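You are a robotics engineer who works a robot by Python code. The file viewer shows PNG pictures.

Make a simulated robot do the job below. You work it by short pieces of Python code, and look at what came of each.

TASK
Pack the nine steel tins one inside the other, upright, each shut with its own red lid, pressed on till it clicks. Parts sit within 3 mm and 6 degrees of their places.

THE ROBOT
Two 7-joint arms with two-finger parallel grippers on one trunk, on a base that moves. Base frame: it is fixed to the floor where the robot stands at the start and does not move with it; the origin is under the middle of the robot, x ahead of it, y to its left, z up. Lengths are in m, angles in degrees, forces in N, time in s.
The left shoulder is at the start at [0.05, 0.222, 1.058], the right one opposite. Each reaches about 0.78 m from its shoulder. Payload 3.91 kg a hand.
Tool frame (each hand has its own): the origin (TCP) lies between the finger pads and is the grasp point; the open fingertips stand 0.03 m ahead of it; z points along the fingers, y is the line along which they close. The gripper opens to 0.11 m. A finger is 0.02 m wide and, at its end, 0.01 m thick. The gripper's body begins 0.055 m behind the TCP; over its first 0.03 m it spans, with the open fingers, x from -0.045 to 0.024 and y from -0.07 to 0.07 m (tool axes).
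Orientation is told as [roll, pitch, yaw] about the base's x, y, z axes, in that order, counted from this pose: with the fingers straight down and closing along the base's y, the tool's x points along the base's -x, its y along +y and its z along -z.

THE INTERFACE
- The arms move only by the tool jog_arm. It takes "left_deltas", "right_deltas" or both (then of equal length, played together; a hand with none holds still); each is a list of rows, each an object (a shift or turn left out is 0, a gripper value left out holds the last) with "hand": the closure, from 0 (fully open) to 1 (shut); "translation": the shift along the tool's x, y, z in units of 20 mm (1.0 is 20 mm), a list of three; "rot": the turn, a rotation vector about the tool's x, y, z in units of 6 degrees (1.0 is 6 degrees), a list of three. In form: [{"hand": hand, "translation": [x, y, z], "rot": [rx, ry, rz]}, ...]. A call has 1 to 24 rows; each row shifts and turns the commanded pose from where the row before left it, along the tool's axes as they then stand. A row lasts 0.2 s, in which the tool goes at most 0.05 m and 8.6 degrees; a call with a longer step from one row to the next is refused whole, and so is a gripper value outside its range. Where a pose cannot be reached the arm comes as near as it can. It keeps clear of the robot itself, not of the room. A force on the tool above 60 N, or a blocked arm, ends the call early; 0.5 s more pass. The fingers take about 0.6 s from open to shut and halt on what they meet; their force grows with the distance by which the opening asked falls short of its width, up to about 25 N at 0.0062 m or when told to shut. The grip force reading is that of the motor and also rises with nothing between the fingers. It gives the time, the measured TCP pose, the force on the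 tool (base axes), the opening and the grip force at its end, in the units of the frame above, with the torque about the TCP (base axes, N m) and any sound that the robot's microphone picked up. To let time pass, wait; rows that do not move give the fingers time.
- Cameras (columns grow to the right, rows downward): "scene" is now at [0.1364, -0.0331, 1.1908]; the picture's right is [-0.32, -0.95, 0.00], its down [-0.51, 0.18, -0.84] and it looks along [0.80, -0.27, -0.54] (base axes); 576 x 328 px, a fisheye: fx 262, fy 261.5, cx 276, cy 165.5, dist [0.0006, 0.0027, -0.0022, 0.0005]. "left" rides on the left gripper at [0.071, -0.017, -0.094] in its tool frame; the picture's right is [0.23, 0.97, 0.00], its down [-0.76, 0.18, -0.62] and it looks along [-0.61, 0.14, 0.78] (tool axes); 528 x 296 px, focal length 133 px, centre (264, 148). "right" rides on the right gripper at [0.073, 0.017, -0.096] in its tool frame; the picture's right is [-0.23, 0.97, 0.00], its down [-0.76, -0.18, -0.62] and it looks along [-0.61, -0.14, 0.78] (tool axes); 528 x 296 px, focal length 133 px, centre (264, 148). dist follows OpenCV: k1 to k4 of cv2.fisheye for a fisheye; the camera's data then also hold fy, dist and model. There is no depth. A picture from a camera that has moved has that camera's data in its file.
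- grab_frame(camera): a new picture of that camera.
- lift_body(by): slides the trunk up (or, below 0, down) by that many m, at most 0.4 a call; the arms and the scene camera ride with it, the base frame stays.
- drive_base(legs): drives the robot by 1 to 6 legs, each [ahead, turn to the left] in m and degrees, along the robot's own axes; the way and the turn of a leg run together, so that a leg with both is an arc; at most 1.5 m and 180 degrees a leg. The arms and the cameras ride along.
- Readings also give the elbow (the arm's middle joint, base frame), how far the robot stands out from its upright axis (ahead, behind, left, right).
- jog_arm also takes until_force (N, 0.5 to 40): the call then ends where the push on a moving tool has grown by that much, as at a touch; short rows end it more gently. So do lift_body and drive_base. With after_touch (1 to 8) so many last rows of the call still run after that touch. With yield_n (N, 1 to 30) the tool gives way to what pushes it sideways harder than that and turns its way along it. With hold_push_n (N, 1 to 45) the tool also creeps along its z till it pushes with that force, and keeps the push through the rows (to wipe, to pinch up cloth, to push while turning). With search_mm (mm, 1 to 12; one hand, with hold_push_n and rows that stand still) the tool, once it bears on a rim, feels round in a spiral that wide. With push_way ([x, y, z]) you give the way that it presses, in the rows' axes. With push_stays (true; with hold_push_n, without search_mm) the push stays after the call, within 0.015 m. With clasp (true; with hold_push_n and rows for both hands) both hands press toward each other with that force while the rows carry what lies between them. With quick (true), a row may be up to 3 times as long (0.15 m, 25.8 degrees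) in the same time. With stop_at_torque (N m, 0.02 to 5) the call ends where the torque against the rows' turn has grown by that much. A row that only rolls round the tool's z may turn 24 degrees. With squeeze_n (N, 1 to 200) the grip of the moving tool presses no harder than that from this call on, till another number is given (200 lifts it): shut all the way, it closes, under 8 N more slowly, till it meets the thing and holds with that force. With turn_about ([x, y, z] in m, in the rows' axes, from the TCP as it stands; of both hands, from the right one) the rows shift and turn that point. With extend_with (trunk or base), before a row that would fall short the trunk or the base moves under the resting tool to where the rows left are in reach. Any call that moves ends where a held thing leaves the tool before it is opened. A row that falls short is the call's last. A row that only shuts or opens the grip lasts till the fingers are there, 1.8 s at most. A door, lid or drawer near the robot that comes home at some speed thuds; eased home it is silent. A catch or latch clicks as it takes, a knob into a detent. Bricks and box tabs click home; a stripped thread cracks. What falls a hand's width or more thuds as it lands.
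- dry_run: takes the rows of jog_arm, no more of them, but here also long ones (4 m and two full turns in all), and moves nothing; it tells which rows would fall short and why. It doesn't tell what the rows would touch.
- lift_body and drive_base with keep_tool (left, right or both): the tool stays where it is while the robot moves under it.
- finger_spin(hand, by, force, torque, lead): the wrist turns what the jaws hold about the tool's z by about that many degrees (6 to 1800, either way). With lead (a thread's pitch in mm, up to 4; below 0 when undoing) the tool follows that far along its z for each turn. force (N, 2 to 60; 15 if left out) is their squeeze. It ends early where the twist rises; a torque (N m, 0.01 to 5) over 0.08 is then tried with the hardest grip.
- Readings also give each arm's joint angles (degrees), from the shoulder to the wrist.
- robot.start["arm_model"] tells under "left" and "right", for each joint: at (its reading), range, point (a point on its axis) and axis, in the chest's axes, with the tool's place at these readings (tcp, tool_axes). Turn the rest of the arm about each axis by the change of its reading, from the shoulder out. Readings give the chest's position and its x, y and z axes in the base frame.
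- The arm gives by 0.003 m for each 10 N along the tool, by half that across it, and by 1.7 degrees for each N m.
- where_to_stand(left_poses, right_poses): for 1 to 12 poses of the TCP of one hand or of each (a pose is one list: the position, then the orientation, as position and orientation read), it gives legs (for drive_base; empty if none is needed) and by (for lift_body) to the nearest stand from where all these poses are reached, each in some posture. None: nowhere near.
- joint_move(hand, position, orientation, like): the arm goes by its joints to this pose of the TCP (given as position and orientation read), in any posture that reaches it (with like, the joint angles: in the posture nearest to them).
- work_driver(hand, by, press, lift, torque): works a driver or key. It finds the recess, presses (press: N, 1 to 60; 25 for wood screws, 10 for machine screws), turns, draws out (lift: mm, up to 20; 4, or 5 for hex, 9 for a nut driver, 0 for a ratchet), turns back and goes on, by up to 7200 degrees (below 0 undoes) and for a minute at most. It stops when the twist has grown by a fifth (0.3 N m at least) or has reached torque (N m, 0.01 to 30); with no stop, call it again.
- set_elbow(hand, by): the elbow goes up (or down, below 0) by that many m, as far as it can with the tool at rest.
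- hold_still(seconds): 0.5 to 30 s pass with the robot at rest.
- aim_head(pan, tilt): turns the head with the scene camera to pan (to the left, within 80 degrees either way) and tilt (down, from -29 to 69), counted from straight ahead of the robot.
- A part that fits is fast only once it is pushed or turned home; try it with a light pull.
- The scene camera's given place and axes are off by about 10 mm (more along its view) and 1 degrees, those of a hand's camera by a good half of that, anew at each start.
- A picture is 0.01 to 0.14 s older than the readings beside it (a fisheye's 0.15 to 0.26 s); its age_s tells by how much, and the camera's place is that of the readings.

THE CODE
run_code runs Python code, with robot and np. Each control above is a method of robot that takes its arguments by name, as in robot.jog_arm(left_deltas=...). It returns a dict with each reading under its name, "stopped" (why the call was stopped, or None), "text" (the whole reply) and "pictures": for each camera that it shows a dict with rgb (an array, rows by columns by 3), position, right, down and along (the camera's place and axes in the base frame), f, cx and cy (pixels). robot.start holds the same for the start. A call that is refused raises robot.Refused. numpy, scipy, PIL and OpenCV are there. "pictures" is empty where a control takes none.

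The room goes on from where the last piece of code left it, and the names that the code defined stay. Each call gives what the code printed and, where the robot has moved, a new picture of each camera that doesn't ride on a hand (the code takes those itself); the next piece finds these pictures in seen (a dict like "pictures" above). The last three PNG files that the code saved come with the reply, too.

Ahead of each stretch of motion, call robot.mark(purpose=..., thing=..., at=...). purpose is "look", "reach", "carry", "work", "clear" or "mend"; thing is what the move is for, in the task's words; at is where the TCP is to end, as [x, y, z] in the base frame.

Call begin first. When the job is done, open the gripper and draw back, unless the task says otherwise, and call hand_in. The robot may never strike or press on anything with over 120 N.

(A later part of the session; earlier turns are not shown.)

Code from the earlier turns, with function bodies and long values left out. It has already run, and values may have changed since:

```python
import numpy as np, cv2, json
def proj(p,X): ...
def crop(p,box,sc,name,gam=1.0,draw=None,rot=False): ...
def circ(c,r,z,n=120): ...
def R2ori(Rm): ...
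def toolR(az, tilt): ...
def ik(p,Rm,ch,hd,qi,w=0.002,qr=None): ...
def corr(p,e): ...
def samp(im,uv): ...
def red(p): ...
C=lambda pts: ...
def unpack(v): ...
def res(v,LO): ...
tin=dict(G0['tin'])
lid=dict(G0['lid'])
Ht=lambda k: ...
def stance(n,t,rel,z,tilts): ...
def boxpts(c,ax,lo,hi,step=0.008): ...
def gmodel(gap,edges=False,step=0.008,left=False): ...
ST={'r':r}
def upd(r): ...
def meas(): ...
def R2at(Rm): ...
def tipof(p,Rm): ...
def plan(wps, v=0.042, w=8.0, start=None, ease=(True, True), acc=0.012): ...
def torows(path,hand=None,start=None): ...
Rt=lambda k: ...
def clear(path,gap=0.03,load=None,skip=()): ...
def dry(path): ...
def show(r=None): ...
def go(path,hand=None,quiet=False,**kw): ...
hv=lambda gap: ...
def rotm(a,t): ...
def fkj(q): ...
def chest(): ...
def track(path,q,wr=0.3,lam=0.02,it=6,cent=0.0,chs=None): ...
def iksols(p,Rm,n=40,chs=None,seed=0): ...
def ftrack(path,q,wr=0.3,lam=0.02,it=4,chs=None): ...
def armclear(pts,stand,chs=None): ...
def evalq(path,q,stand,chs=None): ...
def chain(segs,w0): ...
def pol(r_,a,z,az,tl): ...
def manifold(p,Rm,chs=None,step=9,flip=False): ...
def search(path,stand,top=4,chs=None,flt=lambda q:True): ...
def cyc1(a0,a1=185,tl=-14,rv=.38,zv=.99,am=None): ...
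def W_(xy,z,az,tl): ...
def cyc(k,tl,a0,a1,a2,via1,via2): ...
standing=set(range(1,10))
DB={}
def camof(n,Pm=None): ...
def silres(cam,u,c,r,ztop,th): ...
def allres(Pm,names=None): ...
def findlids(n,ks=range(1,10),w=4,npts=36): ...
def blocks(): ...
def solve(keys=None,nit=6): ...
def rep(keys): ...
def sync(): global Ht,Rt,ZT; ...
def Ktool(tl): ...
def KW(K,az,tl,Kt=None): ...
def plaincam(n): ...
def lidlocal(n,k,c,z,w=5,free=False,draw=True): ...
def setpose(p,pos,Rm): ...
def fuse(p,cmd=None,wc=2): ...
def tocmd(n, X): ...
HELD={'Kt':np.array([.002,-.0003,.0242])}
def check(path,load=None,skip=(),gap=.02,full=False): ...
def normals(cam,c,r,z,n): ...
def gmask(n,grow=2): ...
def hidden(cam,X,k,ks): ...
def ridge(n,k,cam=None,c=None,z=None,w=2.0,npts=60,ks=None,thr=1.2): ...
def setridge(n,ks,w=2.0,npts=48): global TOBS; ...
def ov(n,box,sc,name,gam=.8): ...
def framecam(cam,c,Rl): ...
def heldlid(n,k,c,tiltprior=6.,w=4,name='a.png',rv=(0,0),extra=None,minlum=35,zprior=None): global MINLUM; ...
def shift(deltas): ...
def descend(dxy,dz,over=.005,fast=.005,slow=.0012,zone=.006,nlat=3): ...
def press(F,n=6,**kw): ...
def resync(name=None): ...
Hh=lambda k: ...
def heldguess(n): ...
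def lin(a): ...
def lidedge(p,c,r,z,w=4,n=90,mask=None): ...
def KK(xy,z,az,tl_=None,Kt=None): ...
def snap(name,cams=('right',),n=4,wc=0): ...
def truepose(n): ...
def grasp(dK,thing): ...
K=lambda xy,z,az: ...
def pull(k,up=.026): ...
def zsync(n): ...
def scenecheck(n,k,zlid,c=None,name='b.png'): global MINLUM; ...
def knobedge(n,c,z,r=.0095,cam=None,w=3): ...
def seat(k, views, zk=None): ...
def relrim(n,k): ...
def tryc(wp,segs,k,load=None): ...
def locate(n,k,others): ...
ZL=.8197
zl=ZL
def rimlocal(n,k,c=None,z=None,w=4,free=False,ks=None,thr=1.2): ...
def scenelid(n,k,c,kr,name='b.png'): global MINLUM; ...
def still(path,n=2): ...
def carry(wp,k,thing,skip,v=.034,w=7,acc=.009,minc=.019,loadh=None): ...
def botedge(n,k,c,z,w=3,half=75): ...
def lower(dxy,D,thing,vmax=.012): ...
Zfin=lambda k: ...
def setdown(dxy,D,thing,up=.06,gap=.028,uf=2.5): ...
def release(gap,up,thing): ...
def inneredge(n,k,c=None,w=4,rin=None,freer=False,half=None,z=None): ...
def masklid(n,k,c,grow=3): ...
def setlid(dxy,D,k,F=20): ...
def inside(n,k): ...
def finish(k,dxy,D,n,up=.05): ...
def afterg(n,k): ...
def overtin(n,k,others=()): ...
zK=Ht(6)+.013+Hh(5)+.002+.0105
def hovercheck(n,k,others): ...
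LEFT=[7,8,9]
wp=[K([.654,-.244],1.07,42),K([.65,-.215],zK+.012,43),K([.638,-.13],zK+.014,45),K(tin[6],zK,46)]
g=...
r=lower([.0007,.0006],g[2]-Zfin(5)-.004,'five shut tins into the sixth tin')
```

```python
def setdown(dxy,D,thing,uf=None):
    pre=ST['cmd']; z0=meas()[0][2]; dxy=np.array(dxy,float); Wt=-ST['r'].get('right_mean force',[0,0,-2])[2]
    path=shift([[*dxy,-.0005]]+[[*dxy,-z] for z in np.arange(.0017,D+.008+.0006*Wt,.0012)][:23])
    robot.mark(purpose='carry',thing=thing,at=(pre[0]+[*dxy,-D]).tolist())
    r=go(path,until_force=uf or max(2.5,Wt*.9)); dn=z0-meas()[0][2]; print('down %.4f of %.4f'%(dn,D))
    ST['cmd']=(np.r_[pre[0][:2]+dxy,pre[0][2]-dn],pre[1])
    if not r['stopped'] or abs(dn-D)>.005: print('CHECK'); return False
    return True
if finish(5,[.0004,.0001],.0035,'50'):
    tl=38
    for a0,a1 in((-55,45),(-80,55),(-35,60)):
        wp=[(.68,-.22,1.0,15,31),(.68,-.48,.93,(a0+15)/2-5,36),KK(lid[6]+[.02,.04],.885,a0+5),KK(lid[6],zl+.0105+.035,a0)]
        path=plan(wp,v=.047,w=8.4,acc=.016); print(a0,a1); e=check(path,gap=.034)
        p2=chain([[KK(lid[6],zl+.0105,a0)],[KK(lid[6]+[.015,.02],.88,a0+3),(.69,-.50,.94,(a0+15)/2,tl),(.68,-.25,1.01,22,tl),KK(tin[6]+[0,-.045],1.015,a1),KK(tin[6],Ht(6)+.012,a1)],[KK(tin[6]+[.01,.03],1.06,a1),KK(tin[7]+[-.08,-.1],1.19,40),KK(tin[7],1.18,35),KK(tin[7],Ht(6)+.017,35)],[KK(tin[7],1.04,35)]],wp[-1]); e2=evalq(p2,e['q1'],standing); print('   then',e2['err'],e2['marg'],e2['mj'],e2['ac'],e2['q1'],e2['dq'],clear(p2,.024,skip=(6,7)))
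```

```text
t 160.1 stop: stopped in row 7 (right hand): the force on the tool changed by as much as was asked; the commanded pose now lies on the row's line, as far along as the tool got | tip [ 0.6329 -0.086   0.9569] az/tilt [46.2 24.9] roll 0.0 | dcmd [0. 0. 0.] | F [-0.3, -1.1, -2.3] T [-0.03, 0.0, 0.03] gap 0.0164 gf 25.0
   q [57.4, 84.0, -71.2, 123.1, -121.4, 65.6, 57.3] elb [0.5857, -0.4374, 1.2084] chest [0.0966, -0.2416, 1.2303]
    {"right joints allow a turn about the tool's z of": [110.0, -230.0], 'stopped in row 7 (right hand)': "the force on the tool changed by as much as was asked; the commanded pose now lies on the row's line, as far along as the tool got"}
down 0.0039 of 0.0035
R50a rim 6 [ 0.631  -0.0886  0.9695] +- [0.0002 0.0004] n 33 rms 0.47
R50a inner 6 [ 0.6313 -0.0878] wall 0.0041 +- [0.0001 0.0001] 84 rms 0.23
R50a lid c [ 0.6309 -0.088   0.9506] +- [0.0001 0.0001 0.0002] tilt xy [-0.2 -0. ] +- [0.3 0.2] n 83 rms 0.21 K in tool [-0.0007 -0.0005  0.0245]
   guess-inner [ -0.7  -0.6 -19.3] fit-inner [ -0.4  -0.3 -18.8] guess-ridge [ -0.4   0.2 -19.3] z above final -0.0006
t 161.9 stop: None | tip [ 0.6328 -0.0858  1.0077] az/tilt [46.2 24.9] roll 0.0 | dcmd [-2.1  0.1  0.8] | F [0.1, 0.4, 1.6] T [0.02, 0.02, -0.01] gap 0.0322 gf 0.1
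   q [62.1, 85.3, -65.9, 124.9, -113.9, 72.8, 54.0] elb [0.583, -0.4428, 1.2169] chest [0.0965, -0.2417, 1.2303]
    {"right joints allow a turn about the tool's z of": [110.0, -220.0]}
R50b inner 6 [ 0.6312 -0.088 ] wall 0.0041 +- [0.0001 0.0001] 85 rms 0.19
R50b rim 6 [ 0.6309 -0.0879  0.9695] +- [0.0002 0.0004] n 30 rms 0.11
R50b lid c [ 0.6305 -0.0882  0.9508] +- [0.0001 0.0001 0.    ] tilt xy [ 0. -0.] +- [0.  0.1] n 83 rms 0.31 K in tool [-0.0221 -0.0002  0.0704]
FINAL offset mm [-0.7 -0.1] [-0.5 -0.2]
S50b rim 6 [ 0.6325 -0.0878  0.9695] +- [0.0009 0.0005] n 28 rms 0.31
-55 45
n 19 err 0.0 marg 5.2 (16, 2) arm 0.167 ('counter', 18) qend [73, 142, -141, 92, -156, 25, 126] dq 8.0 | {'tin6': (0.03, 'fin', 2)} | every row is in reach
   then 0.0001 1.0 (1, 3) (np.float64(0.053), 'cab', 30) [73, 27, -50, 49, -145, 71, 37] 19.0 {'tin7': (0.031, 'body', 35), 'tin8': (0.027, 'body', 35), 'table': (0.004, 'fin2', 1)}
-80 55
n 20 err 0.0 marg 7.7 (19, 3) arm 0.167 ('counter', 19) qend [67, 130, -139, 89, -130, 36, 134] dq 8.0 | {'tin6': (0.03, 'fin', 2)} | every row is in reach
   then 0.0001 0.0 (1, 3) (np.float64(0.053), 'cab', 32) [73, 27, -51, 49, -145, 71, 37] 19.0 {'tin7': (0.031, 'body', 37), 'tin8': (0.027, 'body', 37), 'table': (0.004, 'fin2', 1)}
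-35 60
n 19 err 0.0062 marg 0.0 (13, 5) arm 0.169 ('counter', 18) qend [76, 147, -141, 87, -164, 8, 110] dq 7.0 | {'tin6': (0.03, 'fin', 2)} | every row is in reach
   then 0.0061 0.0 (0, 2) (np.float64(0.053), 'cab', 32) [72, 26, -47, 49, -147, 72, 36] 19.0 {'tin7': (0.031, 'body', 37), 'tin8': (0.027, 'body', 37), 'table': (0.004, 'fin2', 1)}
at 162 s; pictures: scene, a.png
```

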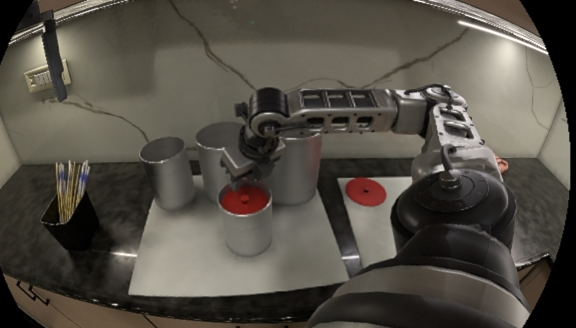

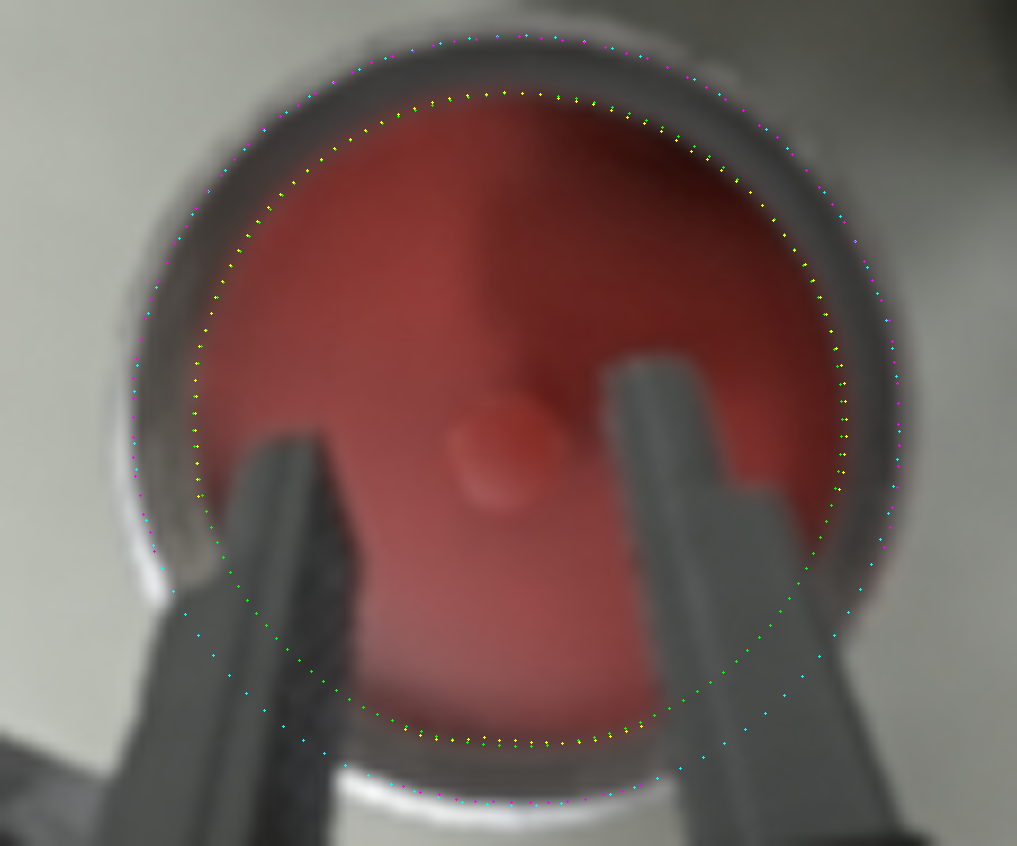

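```python
tin[6]=np.array([.6312,-.0883]); a0=-68
wp=[(.675,-.22,1.008,15,31),(.68,-.48,.935,(a0+15)/2-5,36),KK(lid[6]+[.02,.04],.885,a0+5),KK(lid[6],zl+.0105+.035,a0)]
path=plan(wp,v=.047,w=8.4,acc=.016); e=check(path,gap=.034); print(dry(plan(wp+[KK(lid[6],zl+.009,a0)],v=.047,w=8.4,acc=.016)))
if 'every' in dry(path):
    robot.mark(purpose='reach',thing='knob of the sixth red lid',at=path[-1][0].tolist())
    go(still(path,1),hand=hv(.034)); snap('51'); dK=locate('R51',6,(8,9)); print(dry(shift([dK*.5,dK])))
```

```text
n 19 err 0.0 marg 7.0 (18, 3) arm 0.167 ('counter', 18) qend [70, 136, -140, 92, -143, 32, 130] dq 7.0 | {'tin6': (0.033, 'fin', 0)} | every row is in reach
every row is in reach
t 166.1 stop: None | tip [ 0.5758 -0.7716  0.8624] az/tilt [-67.6  37.7] roll -0.2 | dcmd [-2.2 -1.9 -0.9] | F [0.2, 0.2, -0.3] T [0.0, -0.03, 0.01] gap 0.0346 gf 0.0
   q [72.9, 139.1, -139.0, 91.7, -142.6, 32.7, 125.2] elb [0.3718, -0.609, 1.2786] chest [0.0972, -0.2425, 1.2288]
    {"right joints allow a turn about the tool's z of": [60.0, -350.0]}
lid 6 (array([ 0.5759, -0.7647,  0.8197]), 63, 0.23) map [ 0.5756 -0.7643] free (array([ 0.5759, -0.7646,  0.8198]), 63, 0.23)
   other 8 (array([ 0.8605, -0.6953,  0.8186]), 79, 0.07) [ 0.8591 -0.695 ]
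   other 9 (array([ 0.6721, -0.615 ,  0.8188]), 35, 0.51) [ 0.6712 -0.6148]
dK [ 0.0019  0.0011 -0.0336]
every row is in reach
at 166 s; pictures: scene, a.png
```

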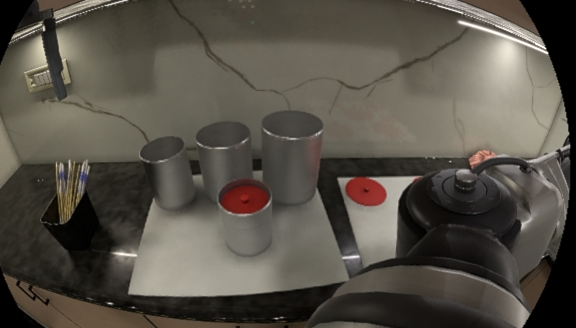

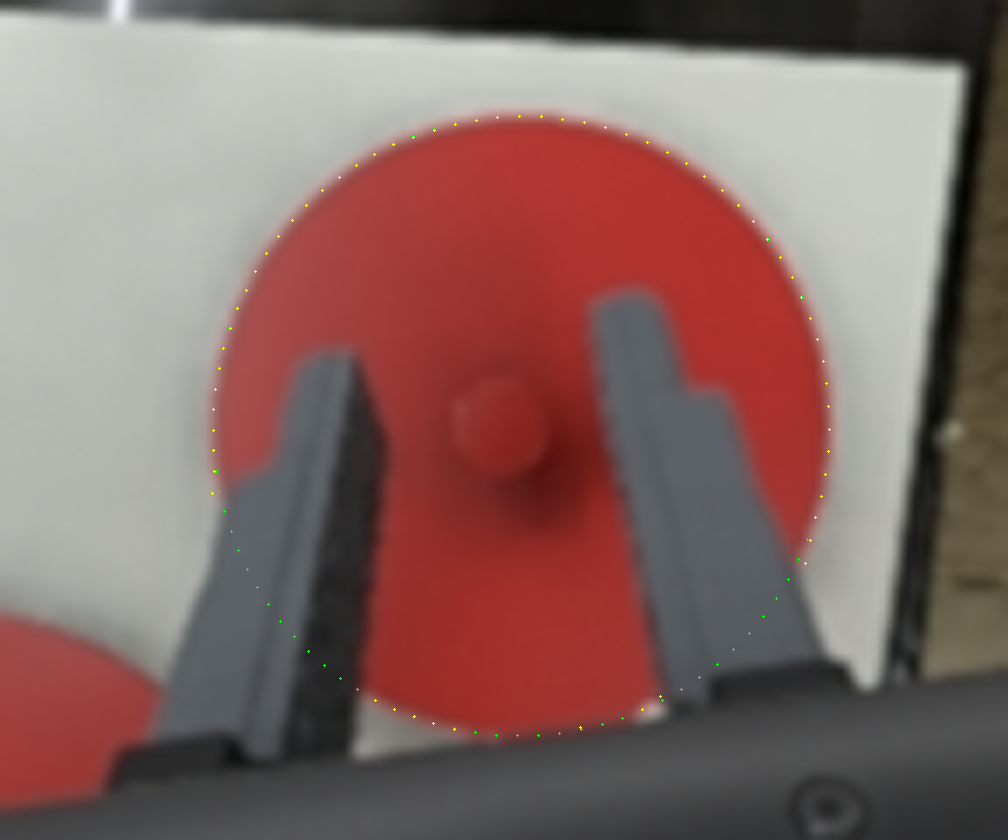

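```python
r=grasp(dK+[0,0,-.0005],'knob of the sixth red lid'); snap('52'); afterg('R52',6); tl=37.8
if .014<r['right_finger_gap']<.02:
    wp=[K(lid[6]+[.012,.018],.885,-65),(.675,-.50,.95,-28,tl),(.665,-.27,1.02,18,tl),K(tin[6]+[0,-.045],Ht(6)+.012+.03,45)]
    if carry(wp,6,'sixth red lid to the sixth tin',('tin6','table'),v=.047,w=8.4,acc=.016,loadh=.012):
        g,ct=overtin('53',6)
```

```text
t 168.4 stop: None | tip [ 0.5781 -0.7683  0.8281] az/tilt [-68.   37.7] roll -0.2 | dcmd [-1.6  0.4 -1.1] | F [-0.3, 0.4, 0.1] T [0.0, 0.0, -0.04] gap 0.0163 gf 25.2
   q [80.2, 136.7, -144.8, 87.2, -146.0, 33.5, 127.7] elb [0.382, -0.6085, 1.2461] chest [0.0964, -0.2417, 1.2286]
    {"right joints allow a turn about the tool's z of": [60.0, -300.0]}
R52 lid c [ 0.5769 -0.7633  0.8201] +- [0.0001 0.0002 0.0001] tilt xy [-0. -0.] +- [0.3 0.3] n 88 rms 0.05 K in tool [-0.0019 -0.0005  0.0243]
Kt [-0.0018 -0.0005  0.0243] true tilt (np.float64(-67.93345691345507), np.float64(37.66855288753129)) roll -0.18
n 19 err 0.0001 marg 1.8 (13, 4) arm 0.148 ('counter', 0) qend [38, 104, -55, 137, -132, 50, 70] dq 7.0 | {'tin6': (0.027, 'load', 18), 'table': (0.02, 'fin2', 0)} | every row is in reach
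t 172.7 stop: None | tip [ 0.6324 -0.1332  1.0087] az/tilt [45.1 38.2] roll -0.3 | dcmd [-2.6 -3.2 -0. ] | F [-0.9, 0.3, -1.3] T [0.01, 0.01, 0.0] gap 0.0163 gf 25.2
   q [41.8, 104.5, -60.5, 138.2, -134.1, 50.2, 70.2] elb [0.543, -0.5017, 1.2821] chest [0.0968, -0.242, 1.2321]
    {'left_mean force': [-0.29, 0.24, -0.71], 'right_mean force': [0.05, 0.65, -0.62], "right joints allow a turn about the tool's z of": [100.0, -290.0]}
R53 inner 6 [ 0.63   -0.0877] wall 0.0041 +- [0.0004 0.0003] 52 rms 0.40
R53 rim 6 [ 0.6309 -0.0882  0.9695] +- [0.0004 0.0005] n 22 rms 0.05
R53 lid c [ 0.6289 -0.1349  1.0007] +- [0.0001 0.0001 0.0001] tilt xy [-0.  0.] +- [0.2 0.2] n 73 rms 0.39 K in tool [-0.0007 -0.0005  0.025 ]
lid-rim guess [-0.0021 -0.0482  0.031 ] fit [-0.0011 -0.0472  0.0312] map [ 0.6312 -0.0883] raw-cmd [-0.0033 -0.0028 -0.0011]
scene lid [ 0.6297 -0.1361  0.0633] 41
S53 rim 6 [ 0.6325 -0.0877  0.9695] +- [0.0013 0.0005] n 14 rms 0.10
   scene lid-rim mm [ -2.8 -48.4] along view -9.2 left -47.6 view dir [0.99 0.13]
at 173 s; pictures: scene, a.png, b.png
```

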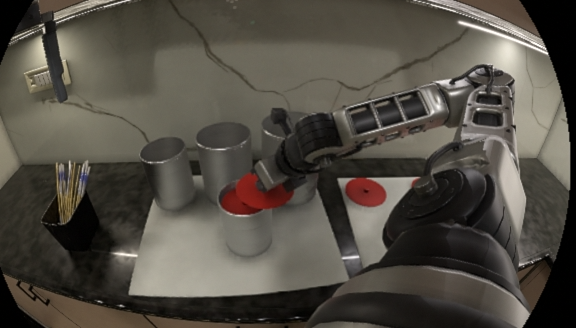

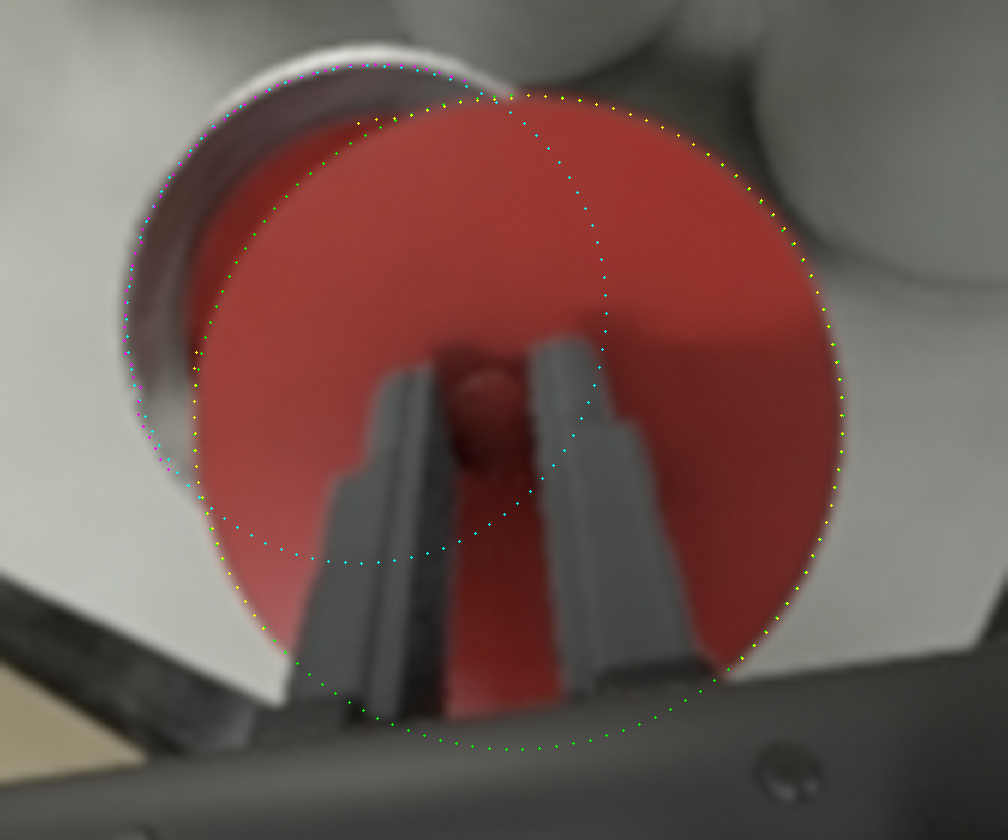

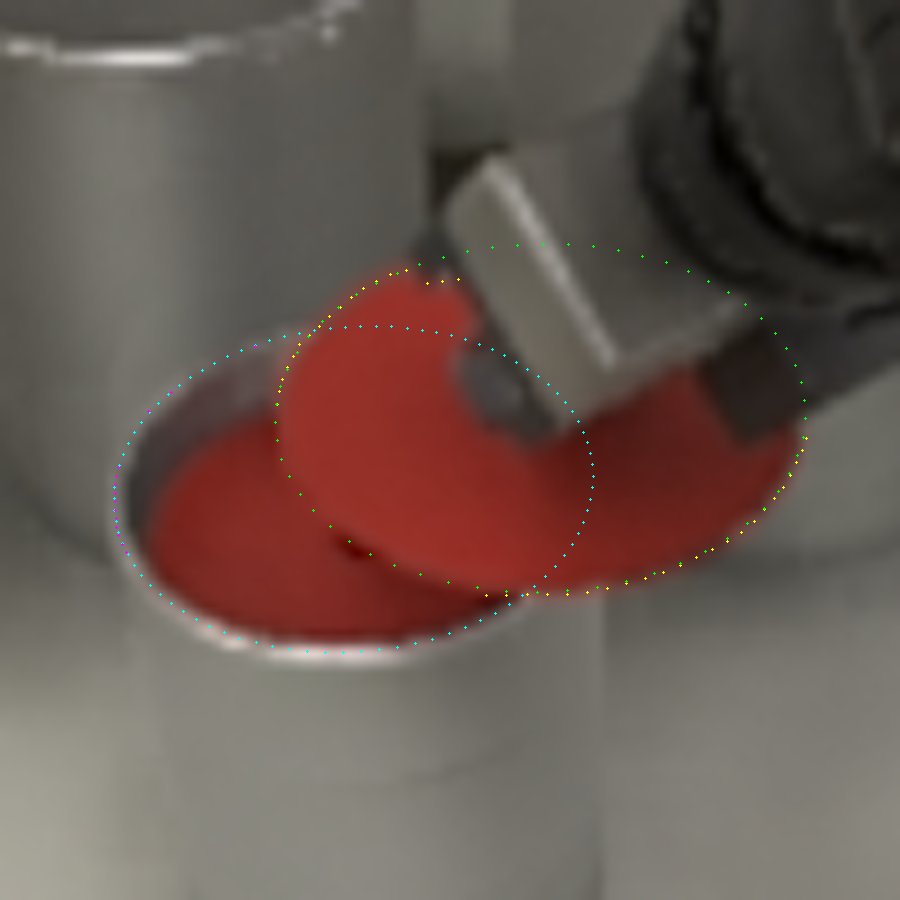

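```python
r=setlid([.002,.0475],g[2]-Ht(6)-.002,6)
if r.get('heard')=='snap':
    r=pull(6,.03); snap('54',('right','scene')); print(DB['R54']['raw'][0]-ST['cmd'][0]); v=heldlid('R54',6,heldguess('R54'),minlum=5,tiltprior=.3); crop(DB['S54'],(200,160,300,265),9,'b.png',.8)
```

```text
t 176.2 stop: None | tip [ 0.6354 -0.084   0.9814] az/tilt [45.2 38.2] roll -0.1 | dcmd [-1.7 -1.5  0.8] | F [0.5, -1.9, 2.2] T [-0.09, 0.02, -0.01] gap 0.0163 gf 25.4
   q [40.3, 89.2, -58.0, 131.5, -139.0, 59.2, 70.4] elb [0.5759, -0.4604, 1.2184] chest [0.0967, -0.242, 1.2321]
    {"right joints allow a turn about the tool's z of": [100.0, -240.0]}
down 0.0273 of 0.0286
t 177.6 stop: None | tip [ 0.6343 -0.084   0.9793] az/tilt [45.1 38.8] roll 0.1 | dcmd [0. 0. 0.] | F [-0.5, -4.6, 18.0] T [0.02, -0.03, -0.03] gap 0.0163 gf 25.1
   q [39.7, 88.9, -58.3, 131.4, -140.5, 59.0, 71.0] elb [0.5764, -0.458, 1.2225] chest [0.0967, -0.243, 1.2316]
    {'left_mean force': [0.01, -0.21, -0.26], 'right_mean force': [-0.24, -3.57, 14.67], "right joints allow a turn about the tool's z of": [100.0, -240.0], 'heard': 'snap'}
moved [-1.3 -0.1 -2.3]

total down 0.0296
t 179.1 stop: None | tip [ 0.6359 -0.0822  0.9987] az/tilt [45.1 37.9] roll -0.3 | dcmd [-1.   0.3 -4.9] | F [-0.4, -0.9, -7.7] T [-0.08, 0.09, 0.0] gap 0.0163 gf 25.4
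   q [41.9, 90.2, -55.8, 132.2, -134.6, 60.9, 68.1] elb [0.5727, -0.4593, 1.226] chest [0.0987, -0.2425, 1.2316]
    {'left_mean force': [-0.29, 0.27, 0.18], 'right_mean force': [0.1, -0.11, -7.33], "right joints allow a turn about the tool's z of": [100.0, -240.0]}
[-0.0012  0.0002 -0.0055]
R54 lid c [ 0.6326 -0.0843  0.991 ] +- [0.0002 0.0003 0.0002] tilt xy [-2.2  0.1] +- [0.7 0.3] n 89 rms 0.16 K in tool [-0.0005 -0.0011  0.0253]
at 179 s; pictures: scene, a.png, b.png
```

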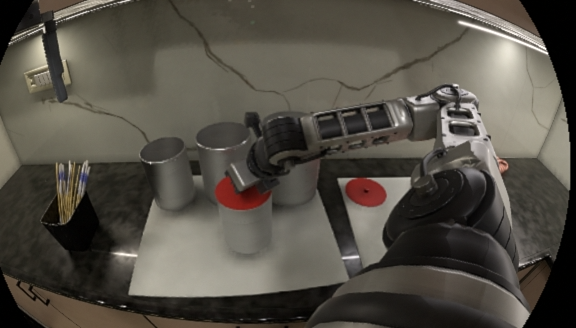

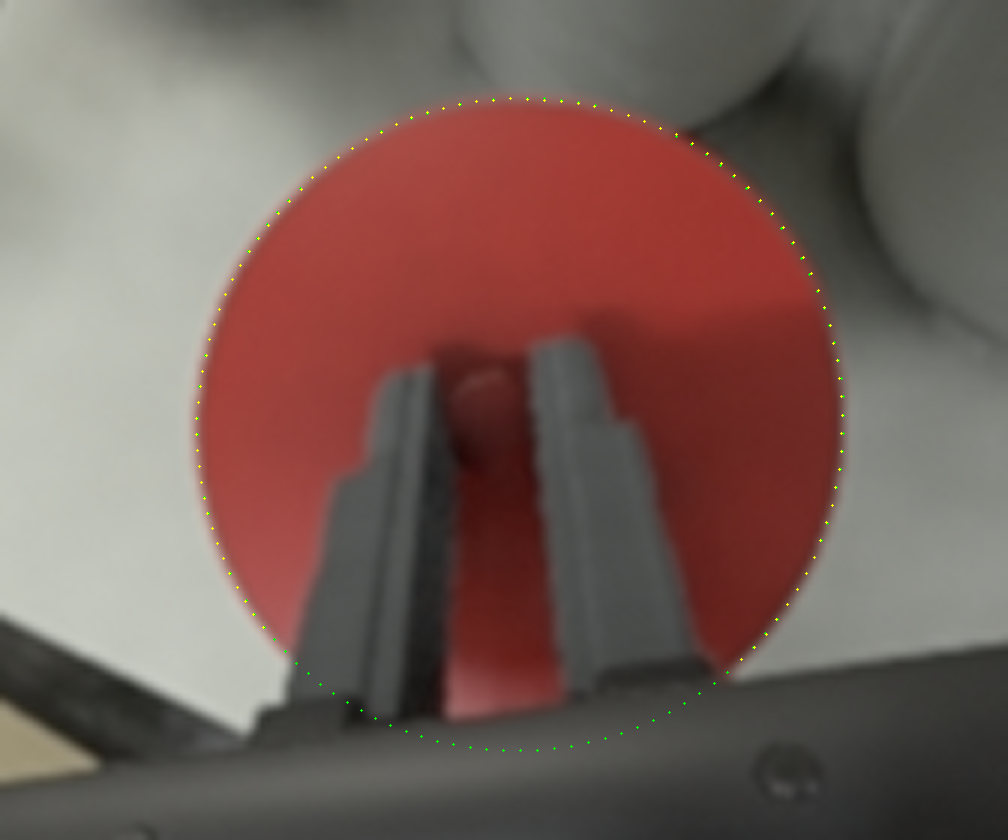

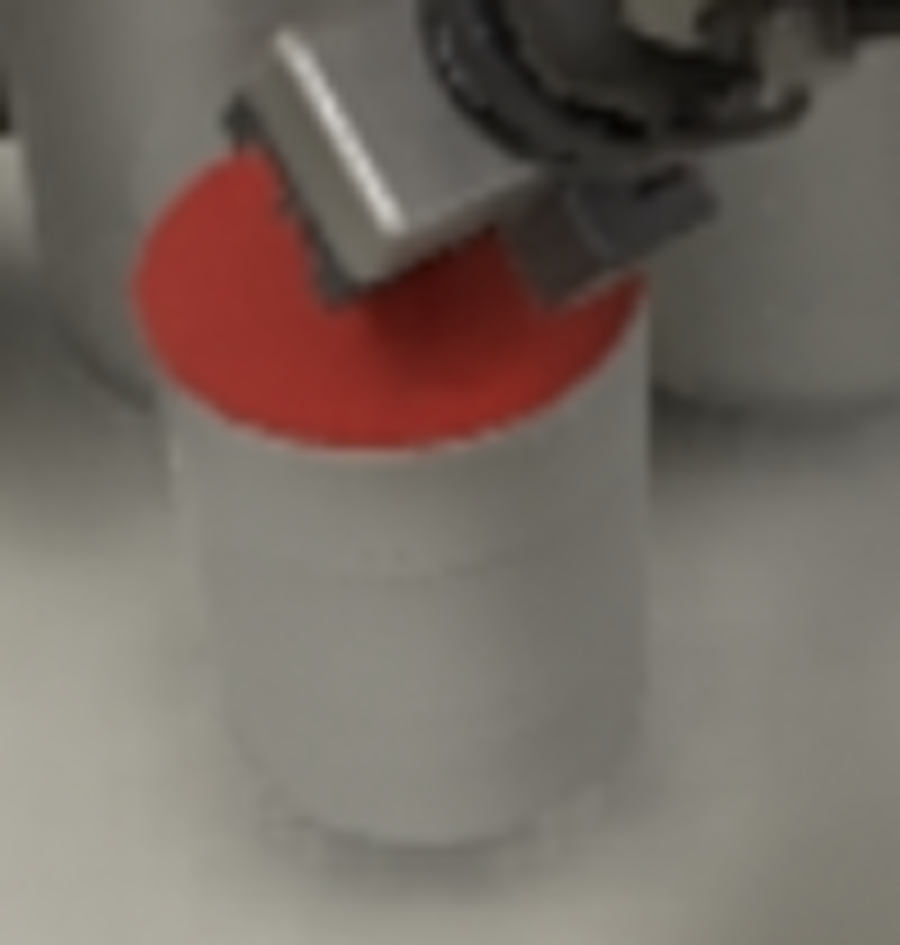

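```python
import inspect
print([ (k,Ht(k),Hh(k),Rt(k),Zfin(k)) for k in range(5,10)])
```

```text
[(5, np.float64(0.944614409212881), np.float64(0.12906762769100477), np.float64(0.054463896444570656), np.float64(0.950814409212881)), (6, np.float64(0.9699586770360991), np.float64(0.15441189551422285), np.float64(0.06244517572767143), np.float64(0.976158677036099)), (7, np.float64(0.9953029448593171), np.float64(0.17975616333744093), np.float64(0.07042645501077222), np.float64(1.0015029448593171)), (8, np.float64(1.0206472126825352), np.float64(0.205100431160659), np.float64(0.07840773429387299), np.float64(1.0268472126825352)), (9, np.float64(1.0459914805057533), np.float64(0.2304446989838771), np.float64(0.08638901357697377), np.float64(1.052191480505753))]
at 179 s; pictures: none, as the robot has not moved
```

```python
from PIL import Image
Image.fromarray(DB['R54']['rgb'].astype(np.uint8)).resize((1056,592)).save('a.png')
Image.fromarray(DB['S54']['rgb'].astype(np.uint8)).resize((1152,656)).save('b.png')
print(ST['cmd'],meas())
```

```text
(array([ 0.624 , -0.0957,  1.0273]), array([[ 0.5587,  0.7071,  0.4334],
       [ 0.5587, -0.7071,  0.4334],
       [ 0.6129, -0.    , -0.7902]])) (array([ 0.623 , -0.0954,  1.0224]), array([[ 0.5589,  0.7089,  0.4302],
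       [ 0.557 , -0.7053,  0.4385],
       [ 0.6143, -0.0055, -0.7891]]))
at 179 s; pictures: a.png, b.png
```

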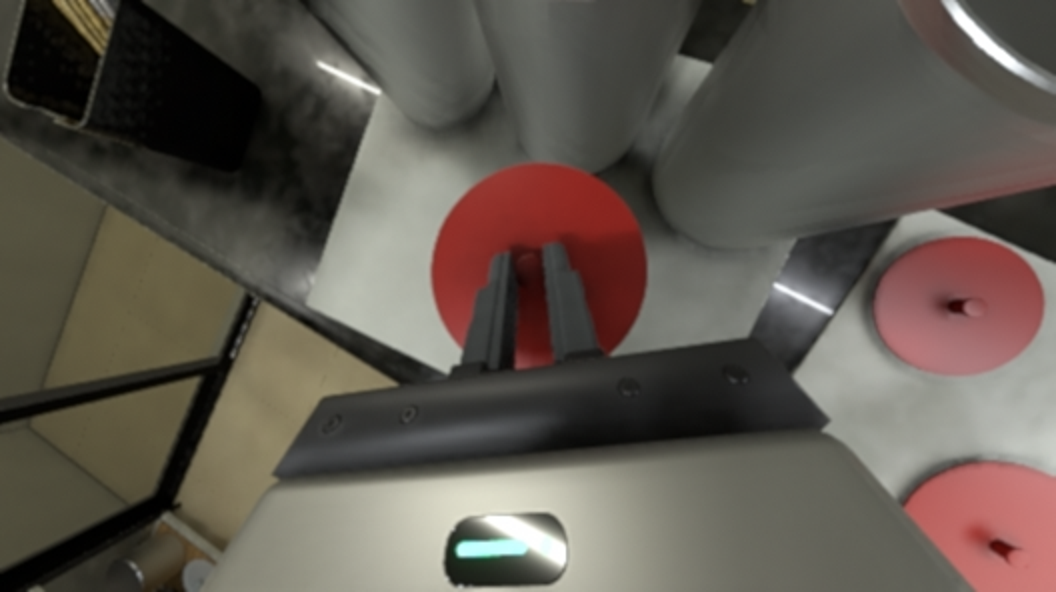

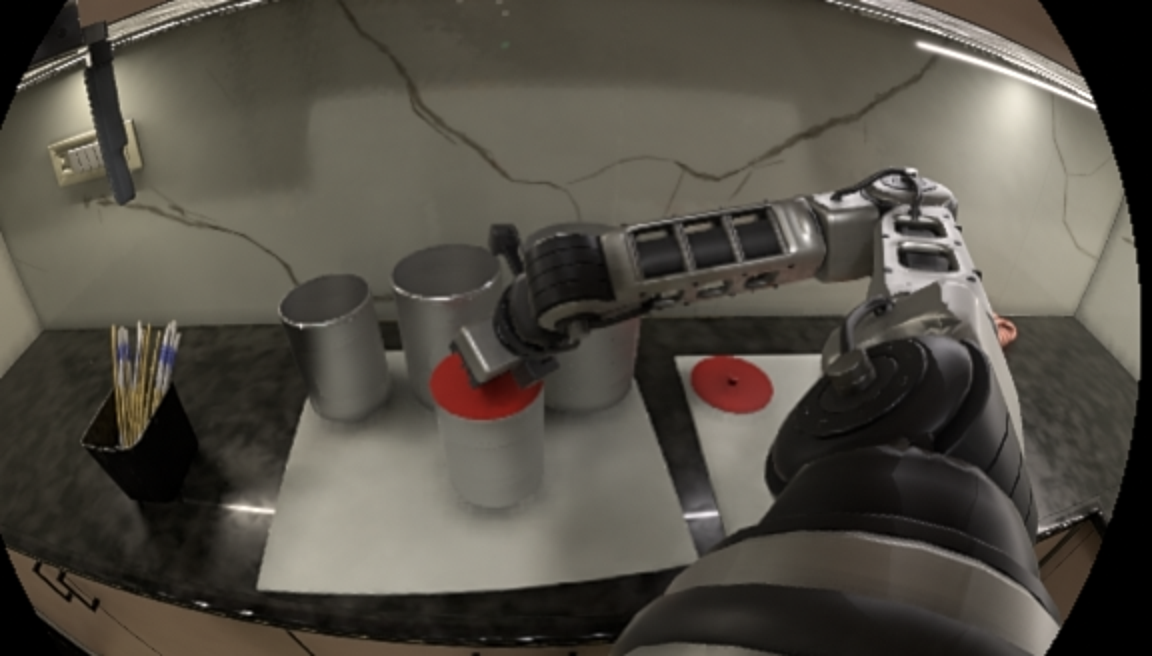

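```python
zsync('R54'); standing.discard(6); HELD['Kt']=np.array([-0.0010,-0.0006,0.0248])
k=6; zK=Ht(7)+.013+Hh(6)+.002+.0105; print(zK)
p_,R_=ST['cmd']; K0=p_+R_@HELD['Kt']; print(K0)
for name,wp in {'a':[K(K0[:2]+[.0,.02],K0[2]+.07,44),K(tin[7]+[-.10,-.12],zK-.01,40),K(tin[7]+[-.045,-.045],zK+.006,37),K(tin[7],zK,35)],
                'b':[K(K0[:2]+[.0,.03],K0[2]+.09,44),K(tin[7]+[-.11,-.11],zK-.005,42),K(tin[7]+[-.05,-.04],zK+.008,41),K(tin[7],zK,40)],
                'c':[K(K0[:2]+[.0,.04],K0[2]+.09,44),K(tin[7]+[-.12,-.10],zK-.005,44),K(tin[7]+[-.055,-.035],zK+.008,43),K(tin[7],zK,42)]}.items():
    path=plan(wp,v=.03,w=7,acc=.008); print(name); e=check(path,load=(Rt(6),Hh(6)+.008))
    p2=chain([[K(tin[7],Zfin(6)+.0105,wp[-1][3])]],wp[-1]); e2=evalq(p2,e['tr'][-1][0],standing); print('   down',{k_:v_ for k_,v_ in e2.items() if k_!='tr'},clear(p2,.017,None,(7,)))
```

```text
1.1752148403735398
[ 0.6338 -0.0851  1.0015]
a
n 17 err 0.0001 marg 11.5 (1, 4) arm 0.055 ('cab', 16) qend [90, 25, -54, 43, -139, 81, 32] dq 10.0 | {'tin7': (0.011, 'load', 9), 'tin8': (0.01, 'load', 10)} | every row is in reach
   down {'err': np.float64(0.0001), 'marg': np.float64(21.1), 'mj': (5, 5), 'ac': (np.float64(0.055), 'cab', 0), 'q0': [90, 25, -54, 43, -139, 81, 32], 'q1': [70, 28, -57, 47, -143, 64, 41], 'dq': np.float64(5.0)} {'tin7': (0.03, 'body', 5), 'tin8': (0.026, 'body', 5)}
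b
n 17 err 0.0001 marg 11.5 (1, 4) arm 0.062 ('cab', 16) qend [89, 27, -53, 45, -136, 80, 27] dq 10.0 | {'tin7': (0.014, 'load', 16), 'tin8': (0.022, 'load', 11)} | every row is in reach
   down {'err': np.float64(0.0001), 'marg': np.float64(24.0), 'mj': (5, 5), 'ac': (np.float64(0.062), 'cab', 0), 'q0': [89, 27, -53, 45, -136, 80, 27], 'q1': [69, 29, -56, 49, -140, 62, 35], 'dq': np.float64(5.0)} {'tin7': (0.03, 'body', 5), 'tin8': (0.018, 'body', 5)}
c
n 17 err 0.0001 marg 11.8 (1, 4) arm 0.065 ('cab', 16) qend [89, 27, -53, 45, -135, 80, 25] dq 10.0 | {'tin7': (0.014, 'load', 16), 'tin8': (0.031, 'load', 12)} | every row is in reach
   down {'err': np.float64(0.0001), 'marg': np.float64(25.5), 'mj': (5, 5), 'ac': (np.float64(0.065), 'cab', 0), 'q0': [89, 27, -53, 45, -135, 80, 25], 'q1': [69, 30, -56, 49, -139, 61, 32], 'dq': np.float64(5.0)} {'tin7': (0.03, 'body', 5), 'tin8': (0.015, 'body', 5)}
at 179 s; pictures: scene
```

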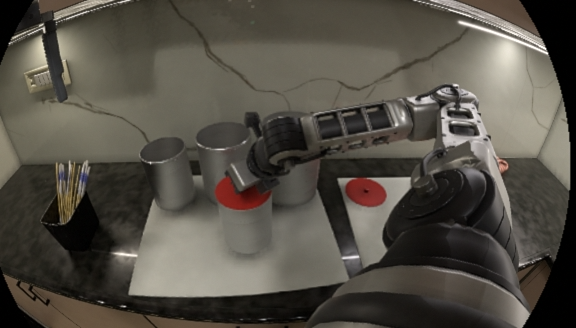

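```python
wp=[K(K0[:2]+[.0,.04],K0[2]+.09,44),K(tin[7]+[-.12,-.10],zK-.003,41),K(tin[7]+[-.055,-.035],zK+.010,37.5),K(tin[7],zK,36)]
ok=carry(wp,6,'6 shut tins into tin 7',('tin7','table'),v=.03,acc=.008)
if ok: g=hovercheck('55',6,[8,9])
```

```text
n 17 err 0.0001 marg 11.8 (1, 4) arm 0.056 ('cab', 16) qend [90, 26, -54, 44, -138, 81, 31] dq 10.0 | {'tin7': (0.014, 'load', 16), 'tin8': (0.031, 'load', 12)} | every row is in reach
t 183.7 stop: None | tip [0.7729 0.1779 1.1756] az/tilt [36.3 38. ] roll -0.3 | dcmd [-1.8 -1.1  3.8] | F [0.2, 0.6, -8.3] T [-0.03, 0.07, -0.03] gap 0.0163 gf 25.2
   q [89.3, 26.5, -54.4, 45.5, -137.2, 81.5, 31.7] elb [0.5569, -0.1524, 1.2379] chest [0.099, -0.2421, 1.2316]
    {'left_mean force': [0.17, 0.19, -0.18], 'right_mean force': [-0.07, -0.01, -7.64], "right joints allow a turn about the tool's z of": [150.0, -210.0]}
guess [0.7685 0.1761 1.1672] raw-cmd [-0.0027 -0.0009  0.0025] guess-map [-2.8 -0.7]
R55 rim 8 [0.8172 0.0046 1.0201] +- [0.0002 0.0002] n 57 rms 0.19
   frame offset by tin 8 [0.3 2.1]
R55 rim 9 [ 0.8464 -0.1862  1.0455] +- [0.0002 0.0002] n 60 rms 0.20
   frame offset by tin 9 [-0.5  0.8]
   frame offset by lid 7 [0. 0.] (0, nan)
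   frame offset by lid 8 [-0.9  3. ] (8, 0.02)
   frame offset by lid 9 [-2.2  2.3] (41, 0.58)
scene lid [0.7615 0.1697 0.0618] 84
S55 rim 7 [0.7701 0.1763 0.9948] +- [0.0007 0.0008] n 50 rms 0.39
   scene lid-rim mm [-8.6 -6.6] along view -10.8 left -0.9 view dir [0.84 0.55]
S55 bottom [0.7652 0.1711] 40 rms 0.39 view [0.84 0.55]
at 184 s; pictures: scene, a.png, b.png
```

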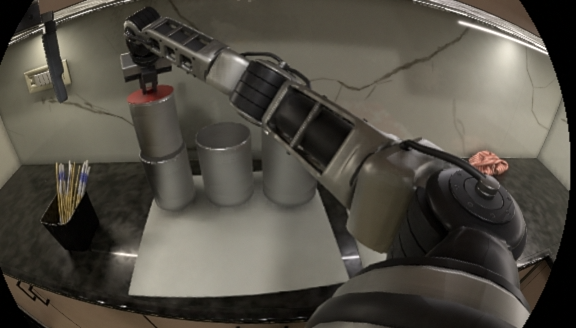

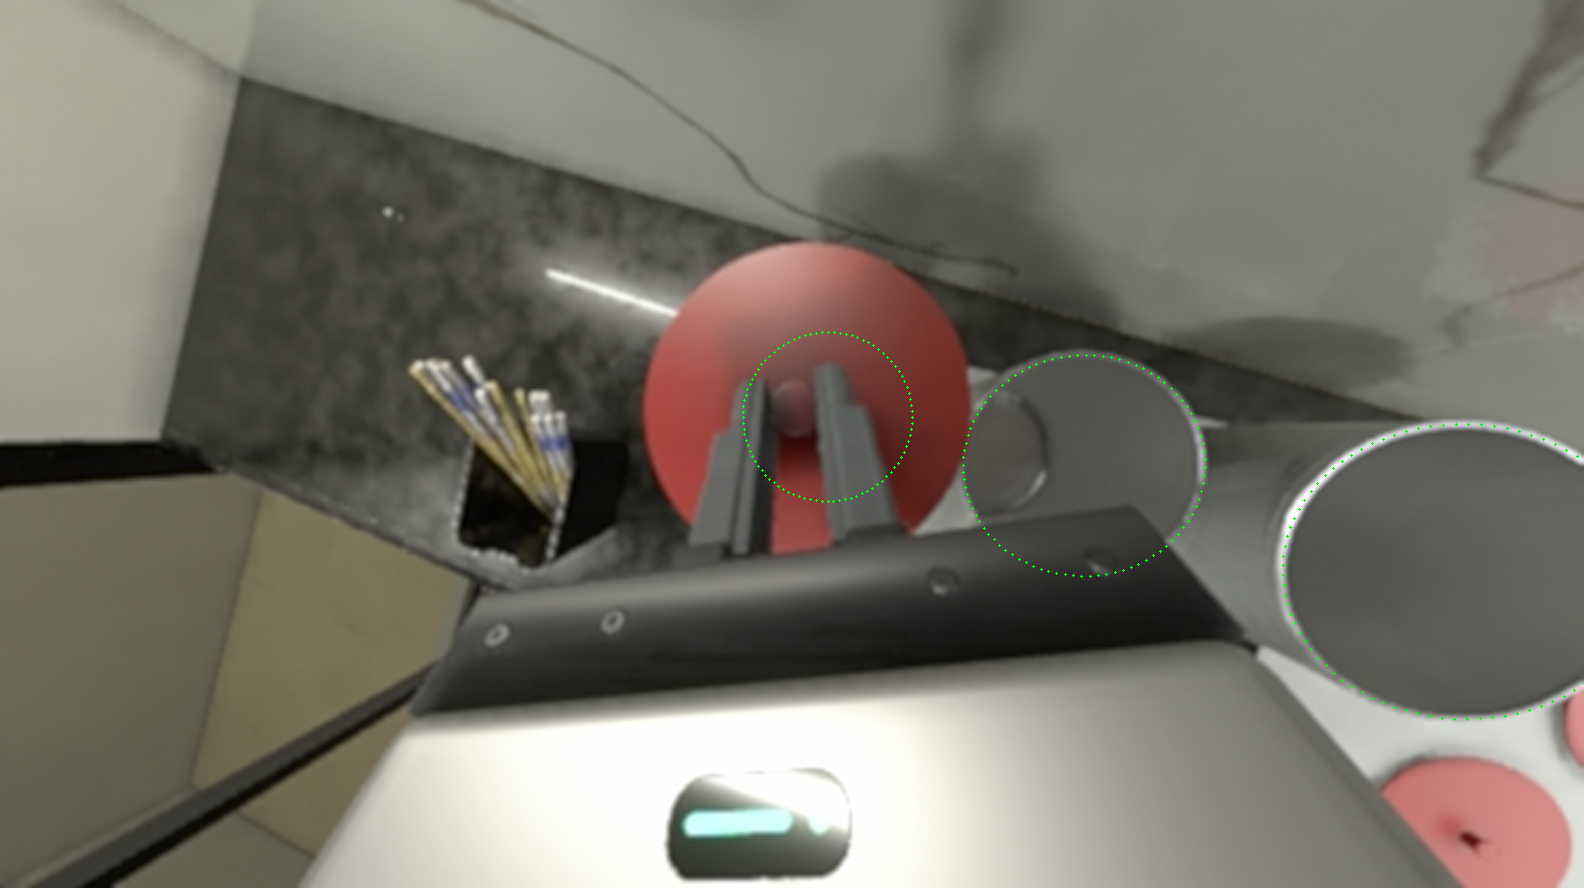

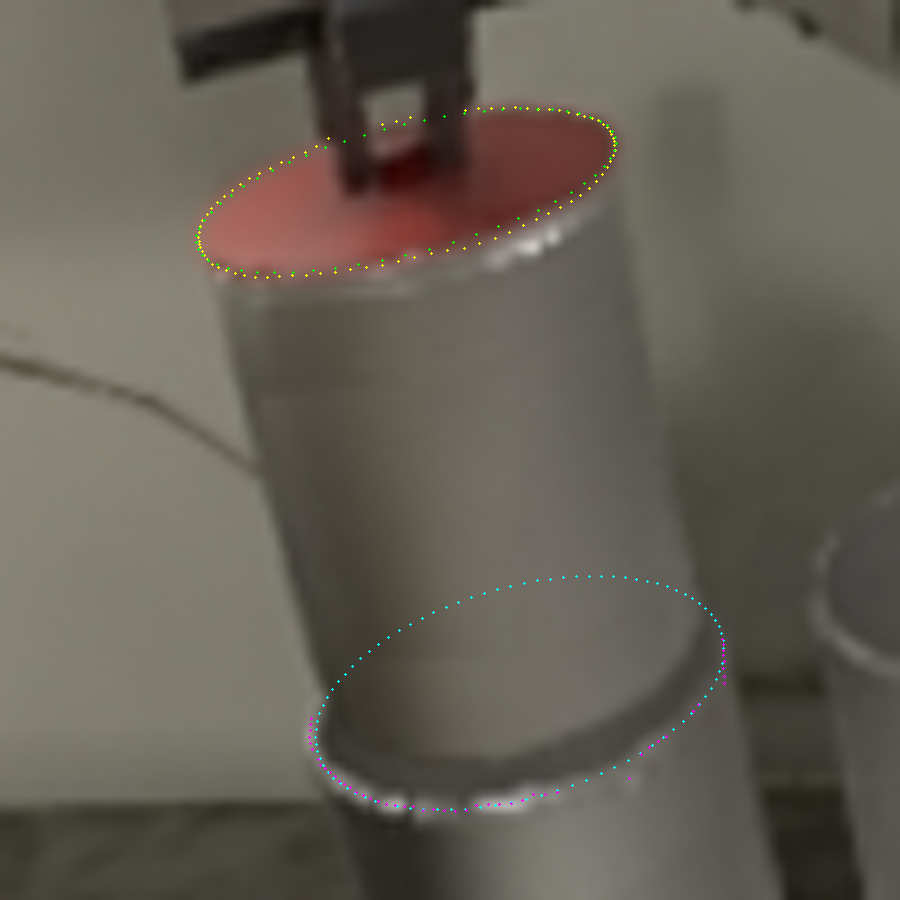

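```python
zsync('R55')
r=lower([.003,.003],g[2]-Zfin(6)-.004,'6 shut tins into tin 7'); snap('56'); d_=inside('56',6); print(d_)
```

```text
t 188.4 stop: None | tip [0.7742 0.18   0.9859] az/tilt [36.3 37.6] roll -0.2 | dcmd [-3.4 -1.8 -1.1] | F [0.5, 0.0, -8.1] T [-0.02, 0.08, -0.02] gap 0.0163 gf 25.0
   q [70.3, 28.1, -57.9, 47.5, -140.7, 63.3, 39.8] elb [0.5545, -0.1662, 1.1483] chest [0.099, -0.2422, 1.2316]
    {'left_mean force': [-0.38, -0.16, -0.33], 'right_mean force': [-0.15, 0.25, -7.51], "right joints allow a turn about the tool's z of": [140.0, -220.0]}
R56 rim 7 [0.7694 0.1774 0.9948] +- [0.0001 0.0001] n 68 rms 0.13
R56 inner 7 [0.7695 0.1771] wall 0.0041 +- [0.0001 0.0001] 84 rms 0.16
R56 lid c [0.7704 0.1774 0.9791] +- [0.0001 0.0001 0.0001] tilt xy [0.1 0.1] +- [0.2 0.2] n 86 rms 0.19 K in tool [-0.0008 -0.0004  0.024 ]
   guess-inner [  1.1   0.7 -16.4] fit-inner [  0.9   0.3 -15.7] guess-ridge [  1.1   0.4 -16.4] z above final 0.0022
[ 0.001   0.0005 -0.016 ]
at 188 s; pictures: scene, a.png
```

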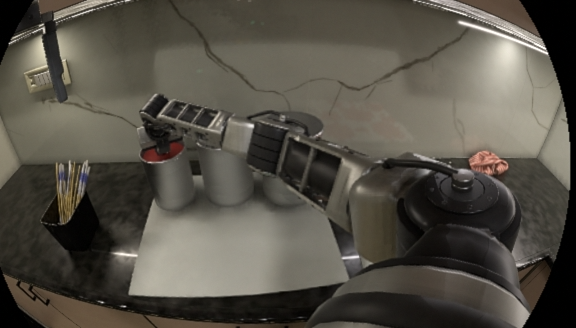

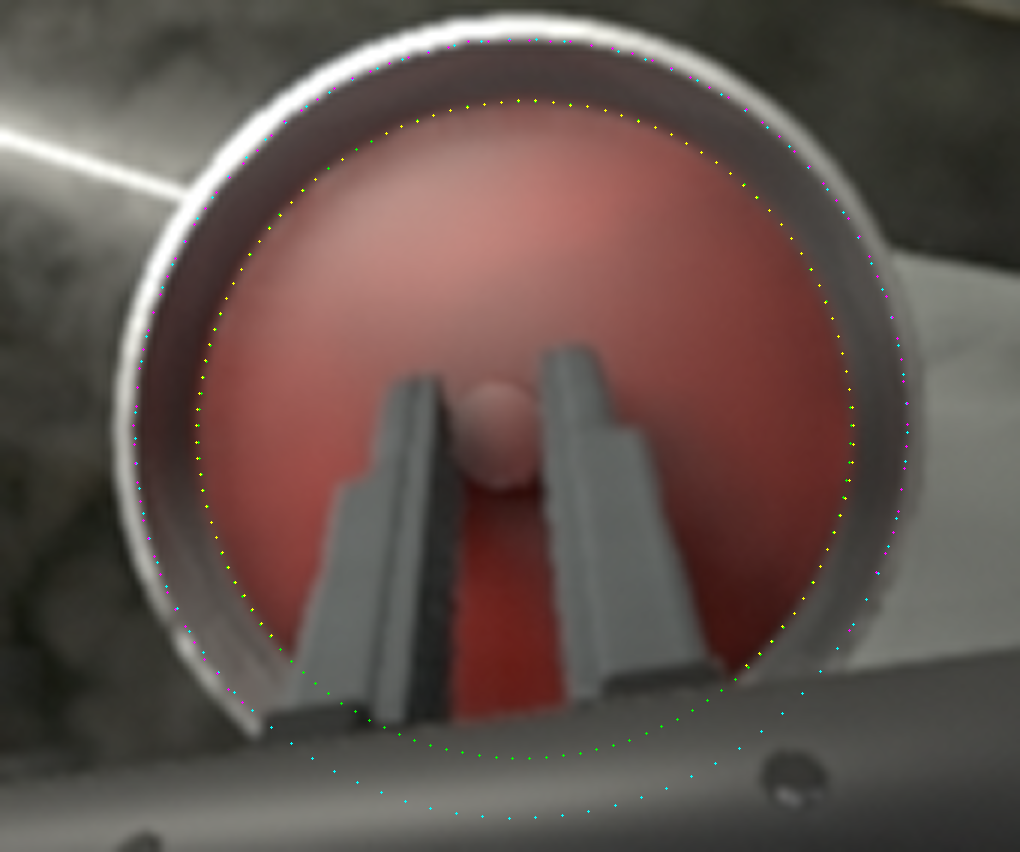

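```python
finish(6,[-.0006,-.0003],.0027,'57')
```

```text
t 190.5 stop: stopped in row 8 (right hand): the force on the tool changed by as much as was asked; the commanded pose now lies on the row's line, as far along as the tool got | tip [0.7732 0.1801 0.9831] az/tilt [36.4 37.7] roll -0.2 | dcmd [0. 0. 0.] | F [-0.8, 1.2, -4.2] T [-0.04, 0.03, 0.05] gap 0.0163 gf 25.3
   q [69.9, 28.3, -58.0, 47.9, -140.9, 63.1, 40.1] elb [0.5569, -0.1683, 1.1463] chest [0.0985, -0.2423, 1.2316]
    {"right joints allow a turn about the tool's z of": [140.0, -220.0], 'stopped in row 8 (right hand)': "the force on the tool changed by as much as was asked; the commanded pose now lies on the row's line, as far along as the tool got"}
down 0.0029 of 0.0027
R57a rim 7 [0.7693 0.1783 0.9948] +- [0.0001 0.0001] n 70 rms 0.30
R57a inner 7 [0.7693 0.1783] wall 0.0041 +- [0.0001 0.0001] 83 rms 0.17
R57a lid c [0.7695 0.1781 0.9765] +- [0.0001 0.0002 0.0002] tilt xy [0.3 0. ] +- [0.4 0.2] n 84 rms 0.19 K in tool [-0.0009 -0.0003  0.024 ]
   guess-inner [  0.3   0.3 -19. ] fit-inner [  0.2  -0.1 -18.4] guess-ridge [  0.3   0.3 -19. ] z above final -0.0004
t 193.5 stop: None | tip [0.7743 0.1802 1.032 ] az/tilt [36.3 37.7] roll -0.2 | dcmd [-2.7 -1.3 -2.2] | F [0.5, -0.1, -0.1] T [0.01, -0.01, 0.0] gap 0.0326 gf 0.0
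   q [74.3, 28.9, -57.3, 49.3, -139.3, 68.2, 38.5] elb [0.5587, -0.165, 1.1695] chest [0.0982, -0.2426, 1.2316]
    {"right joints allow a turn about the tool's z of": [140.0, -220.0]}
R57b inner 7 [0.7689 0.1779] wall 0.0041 +- [0.0002 0.0002] 71 rms 0.15
R57b rim 7 [0.7694 0.1783 0.9948] +- [0.0002 0.0002] n 55 rms 0.15
R57b lid c [0.7695 0.1785 0.9762] +- [0.0001 0.0001 0.    ] tilt xy [0. 0.] +- [0.1 0.1] n 78 rms 0.18 K in tool [-0.0311 -0.0009  0.0619]
FINAL offset mm [0.6 0.7] [0.2 0.2]
S57b rim 7 [0.7724 0.1799 0.9948] +- [0.0028 0.0017] n 11 rms 0.09
at 194 s; pictures: scene, a.png
```

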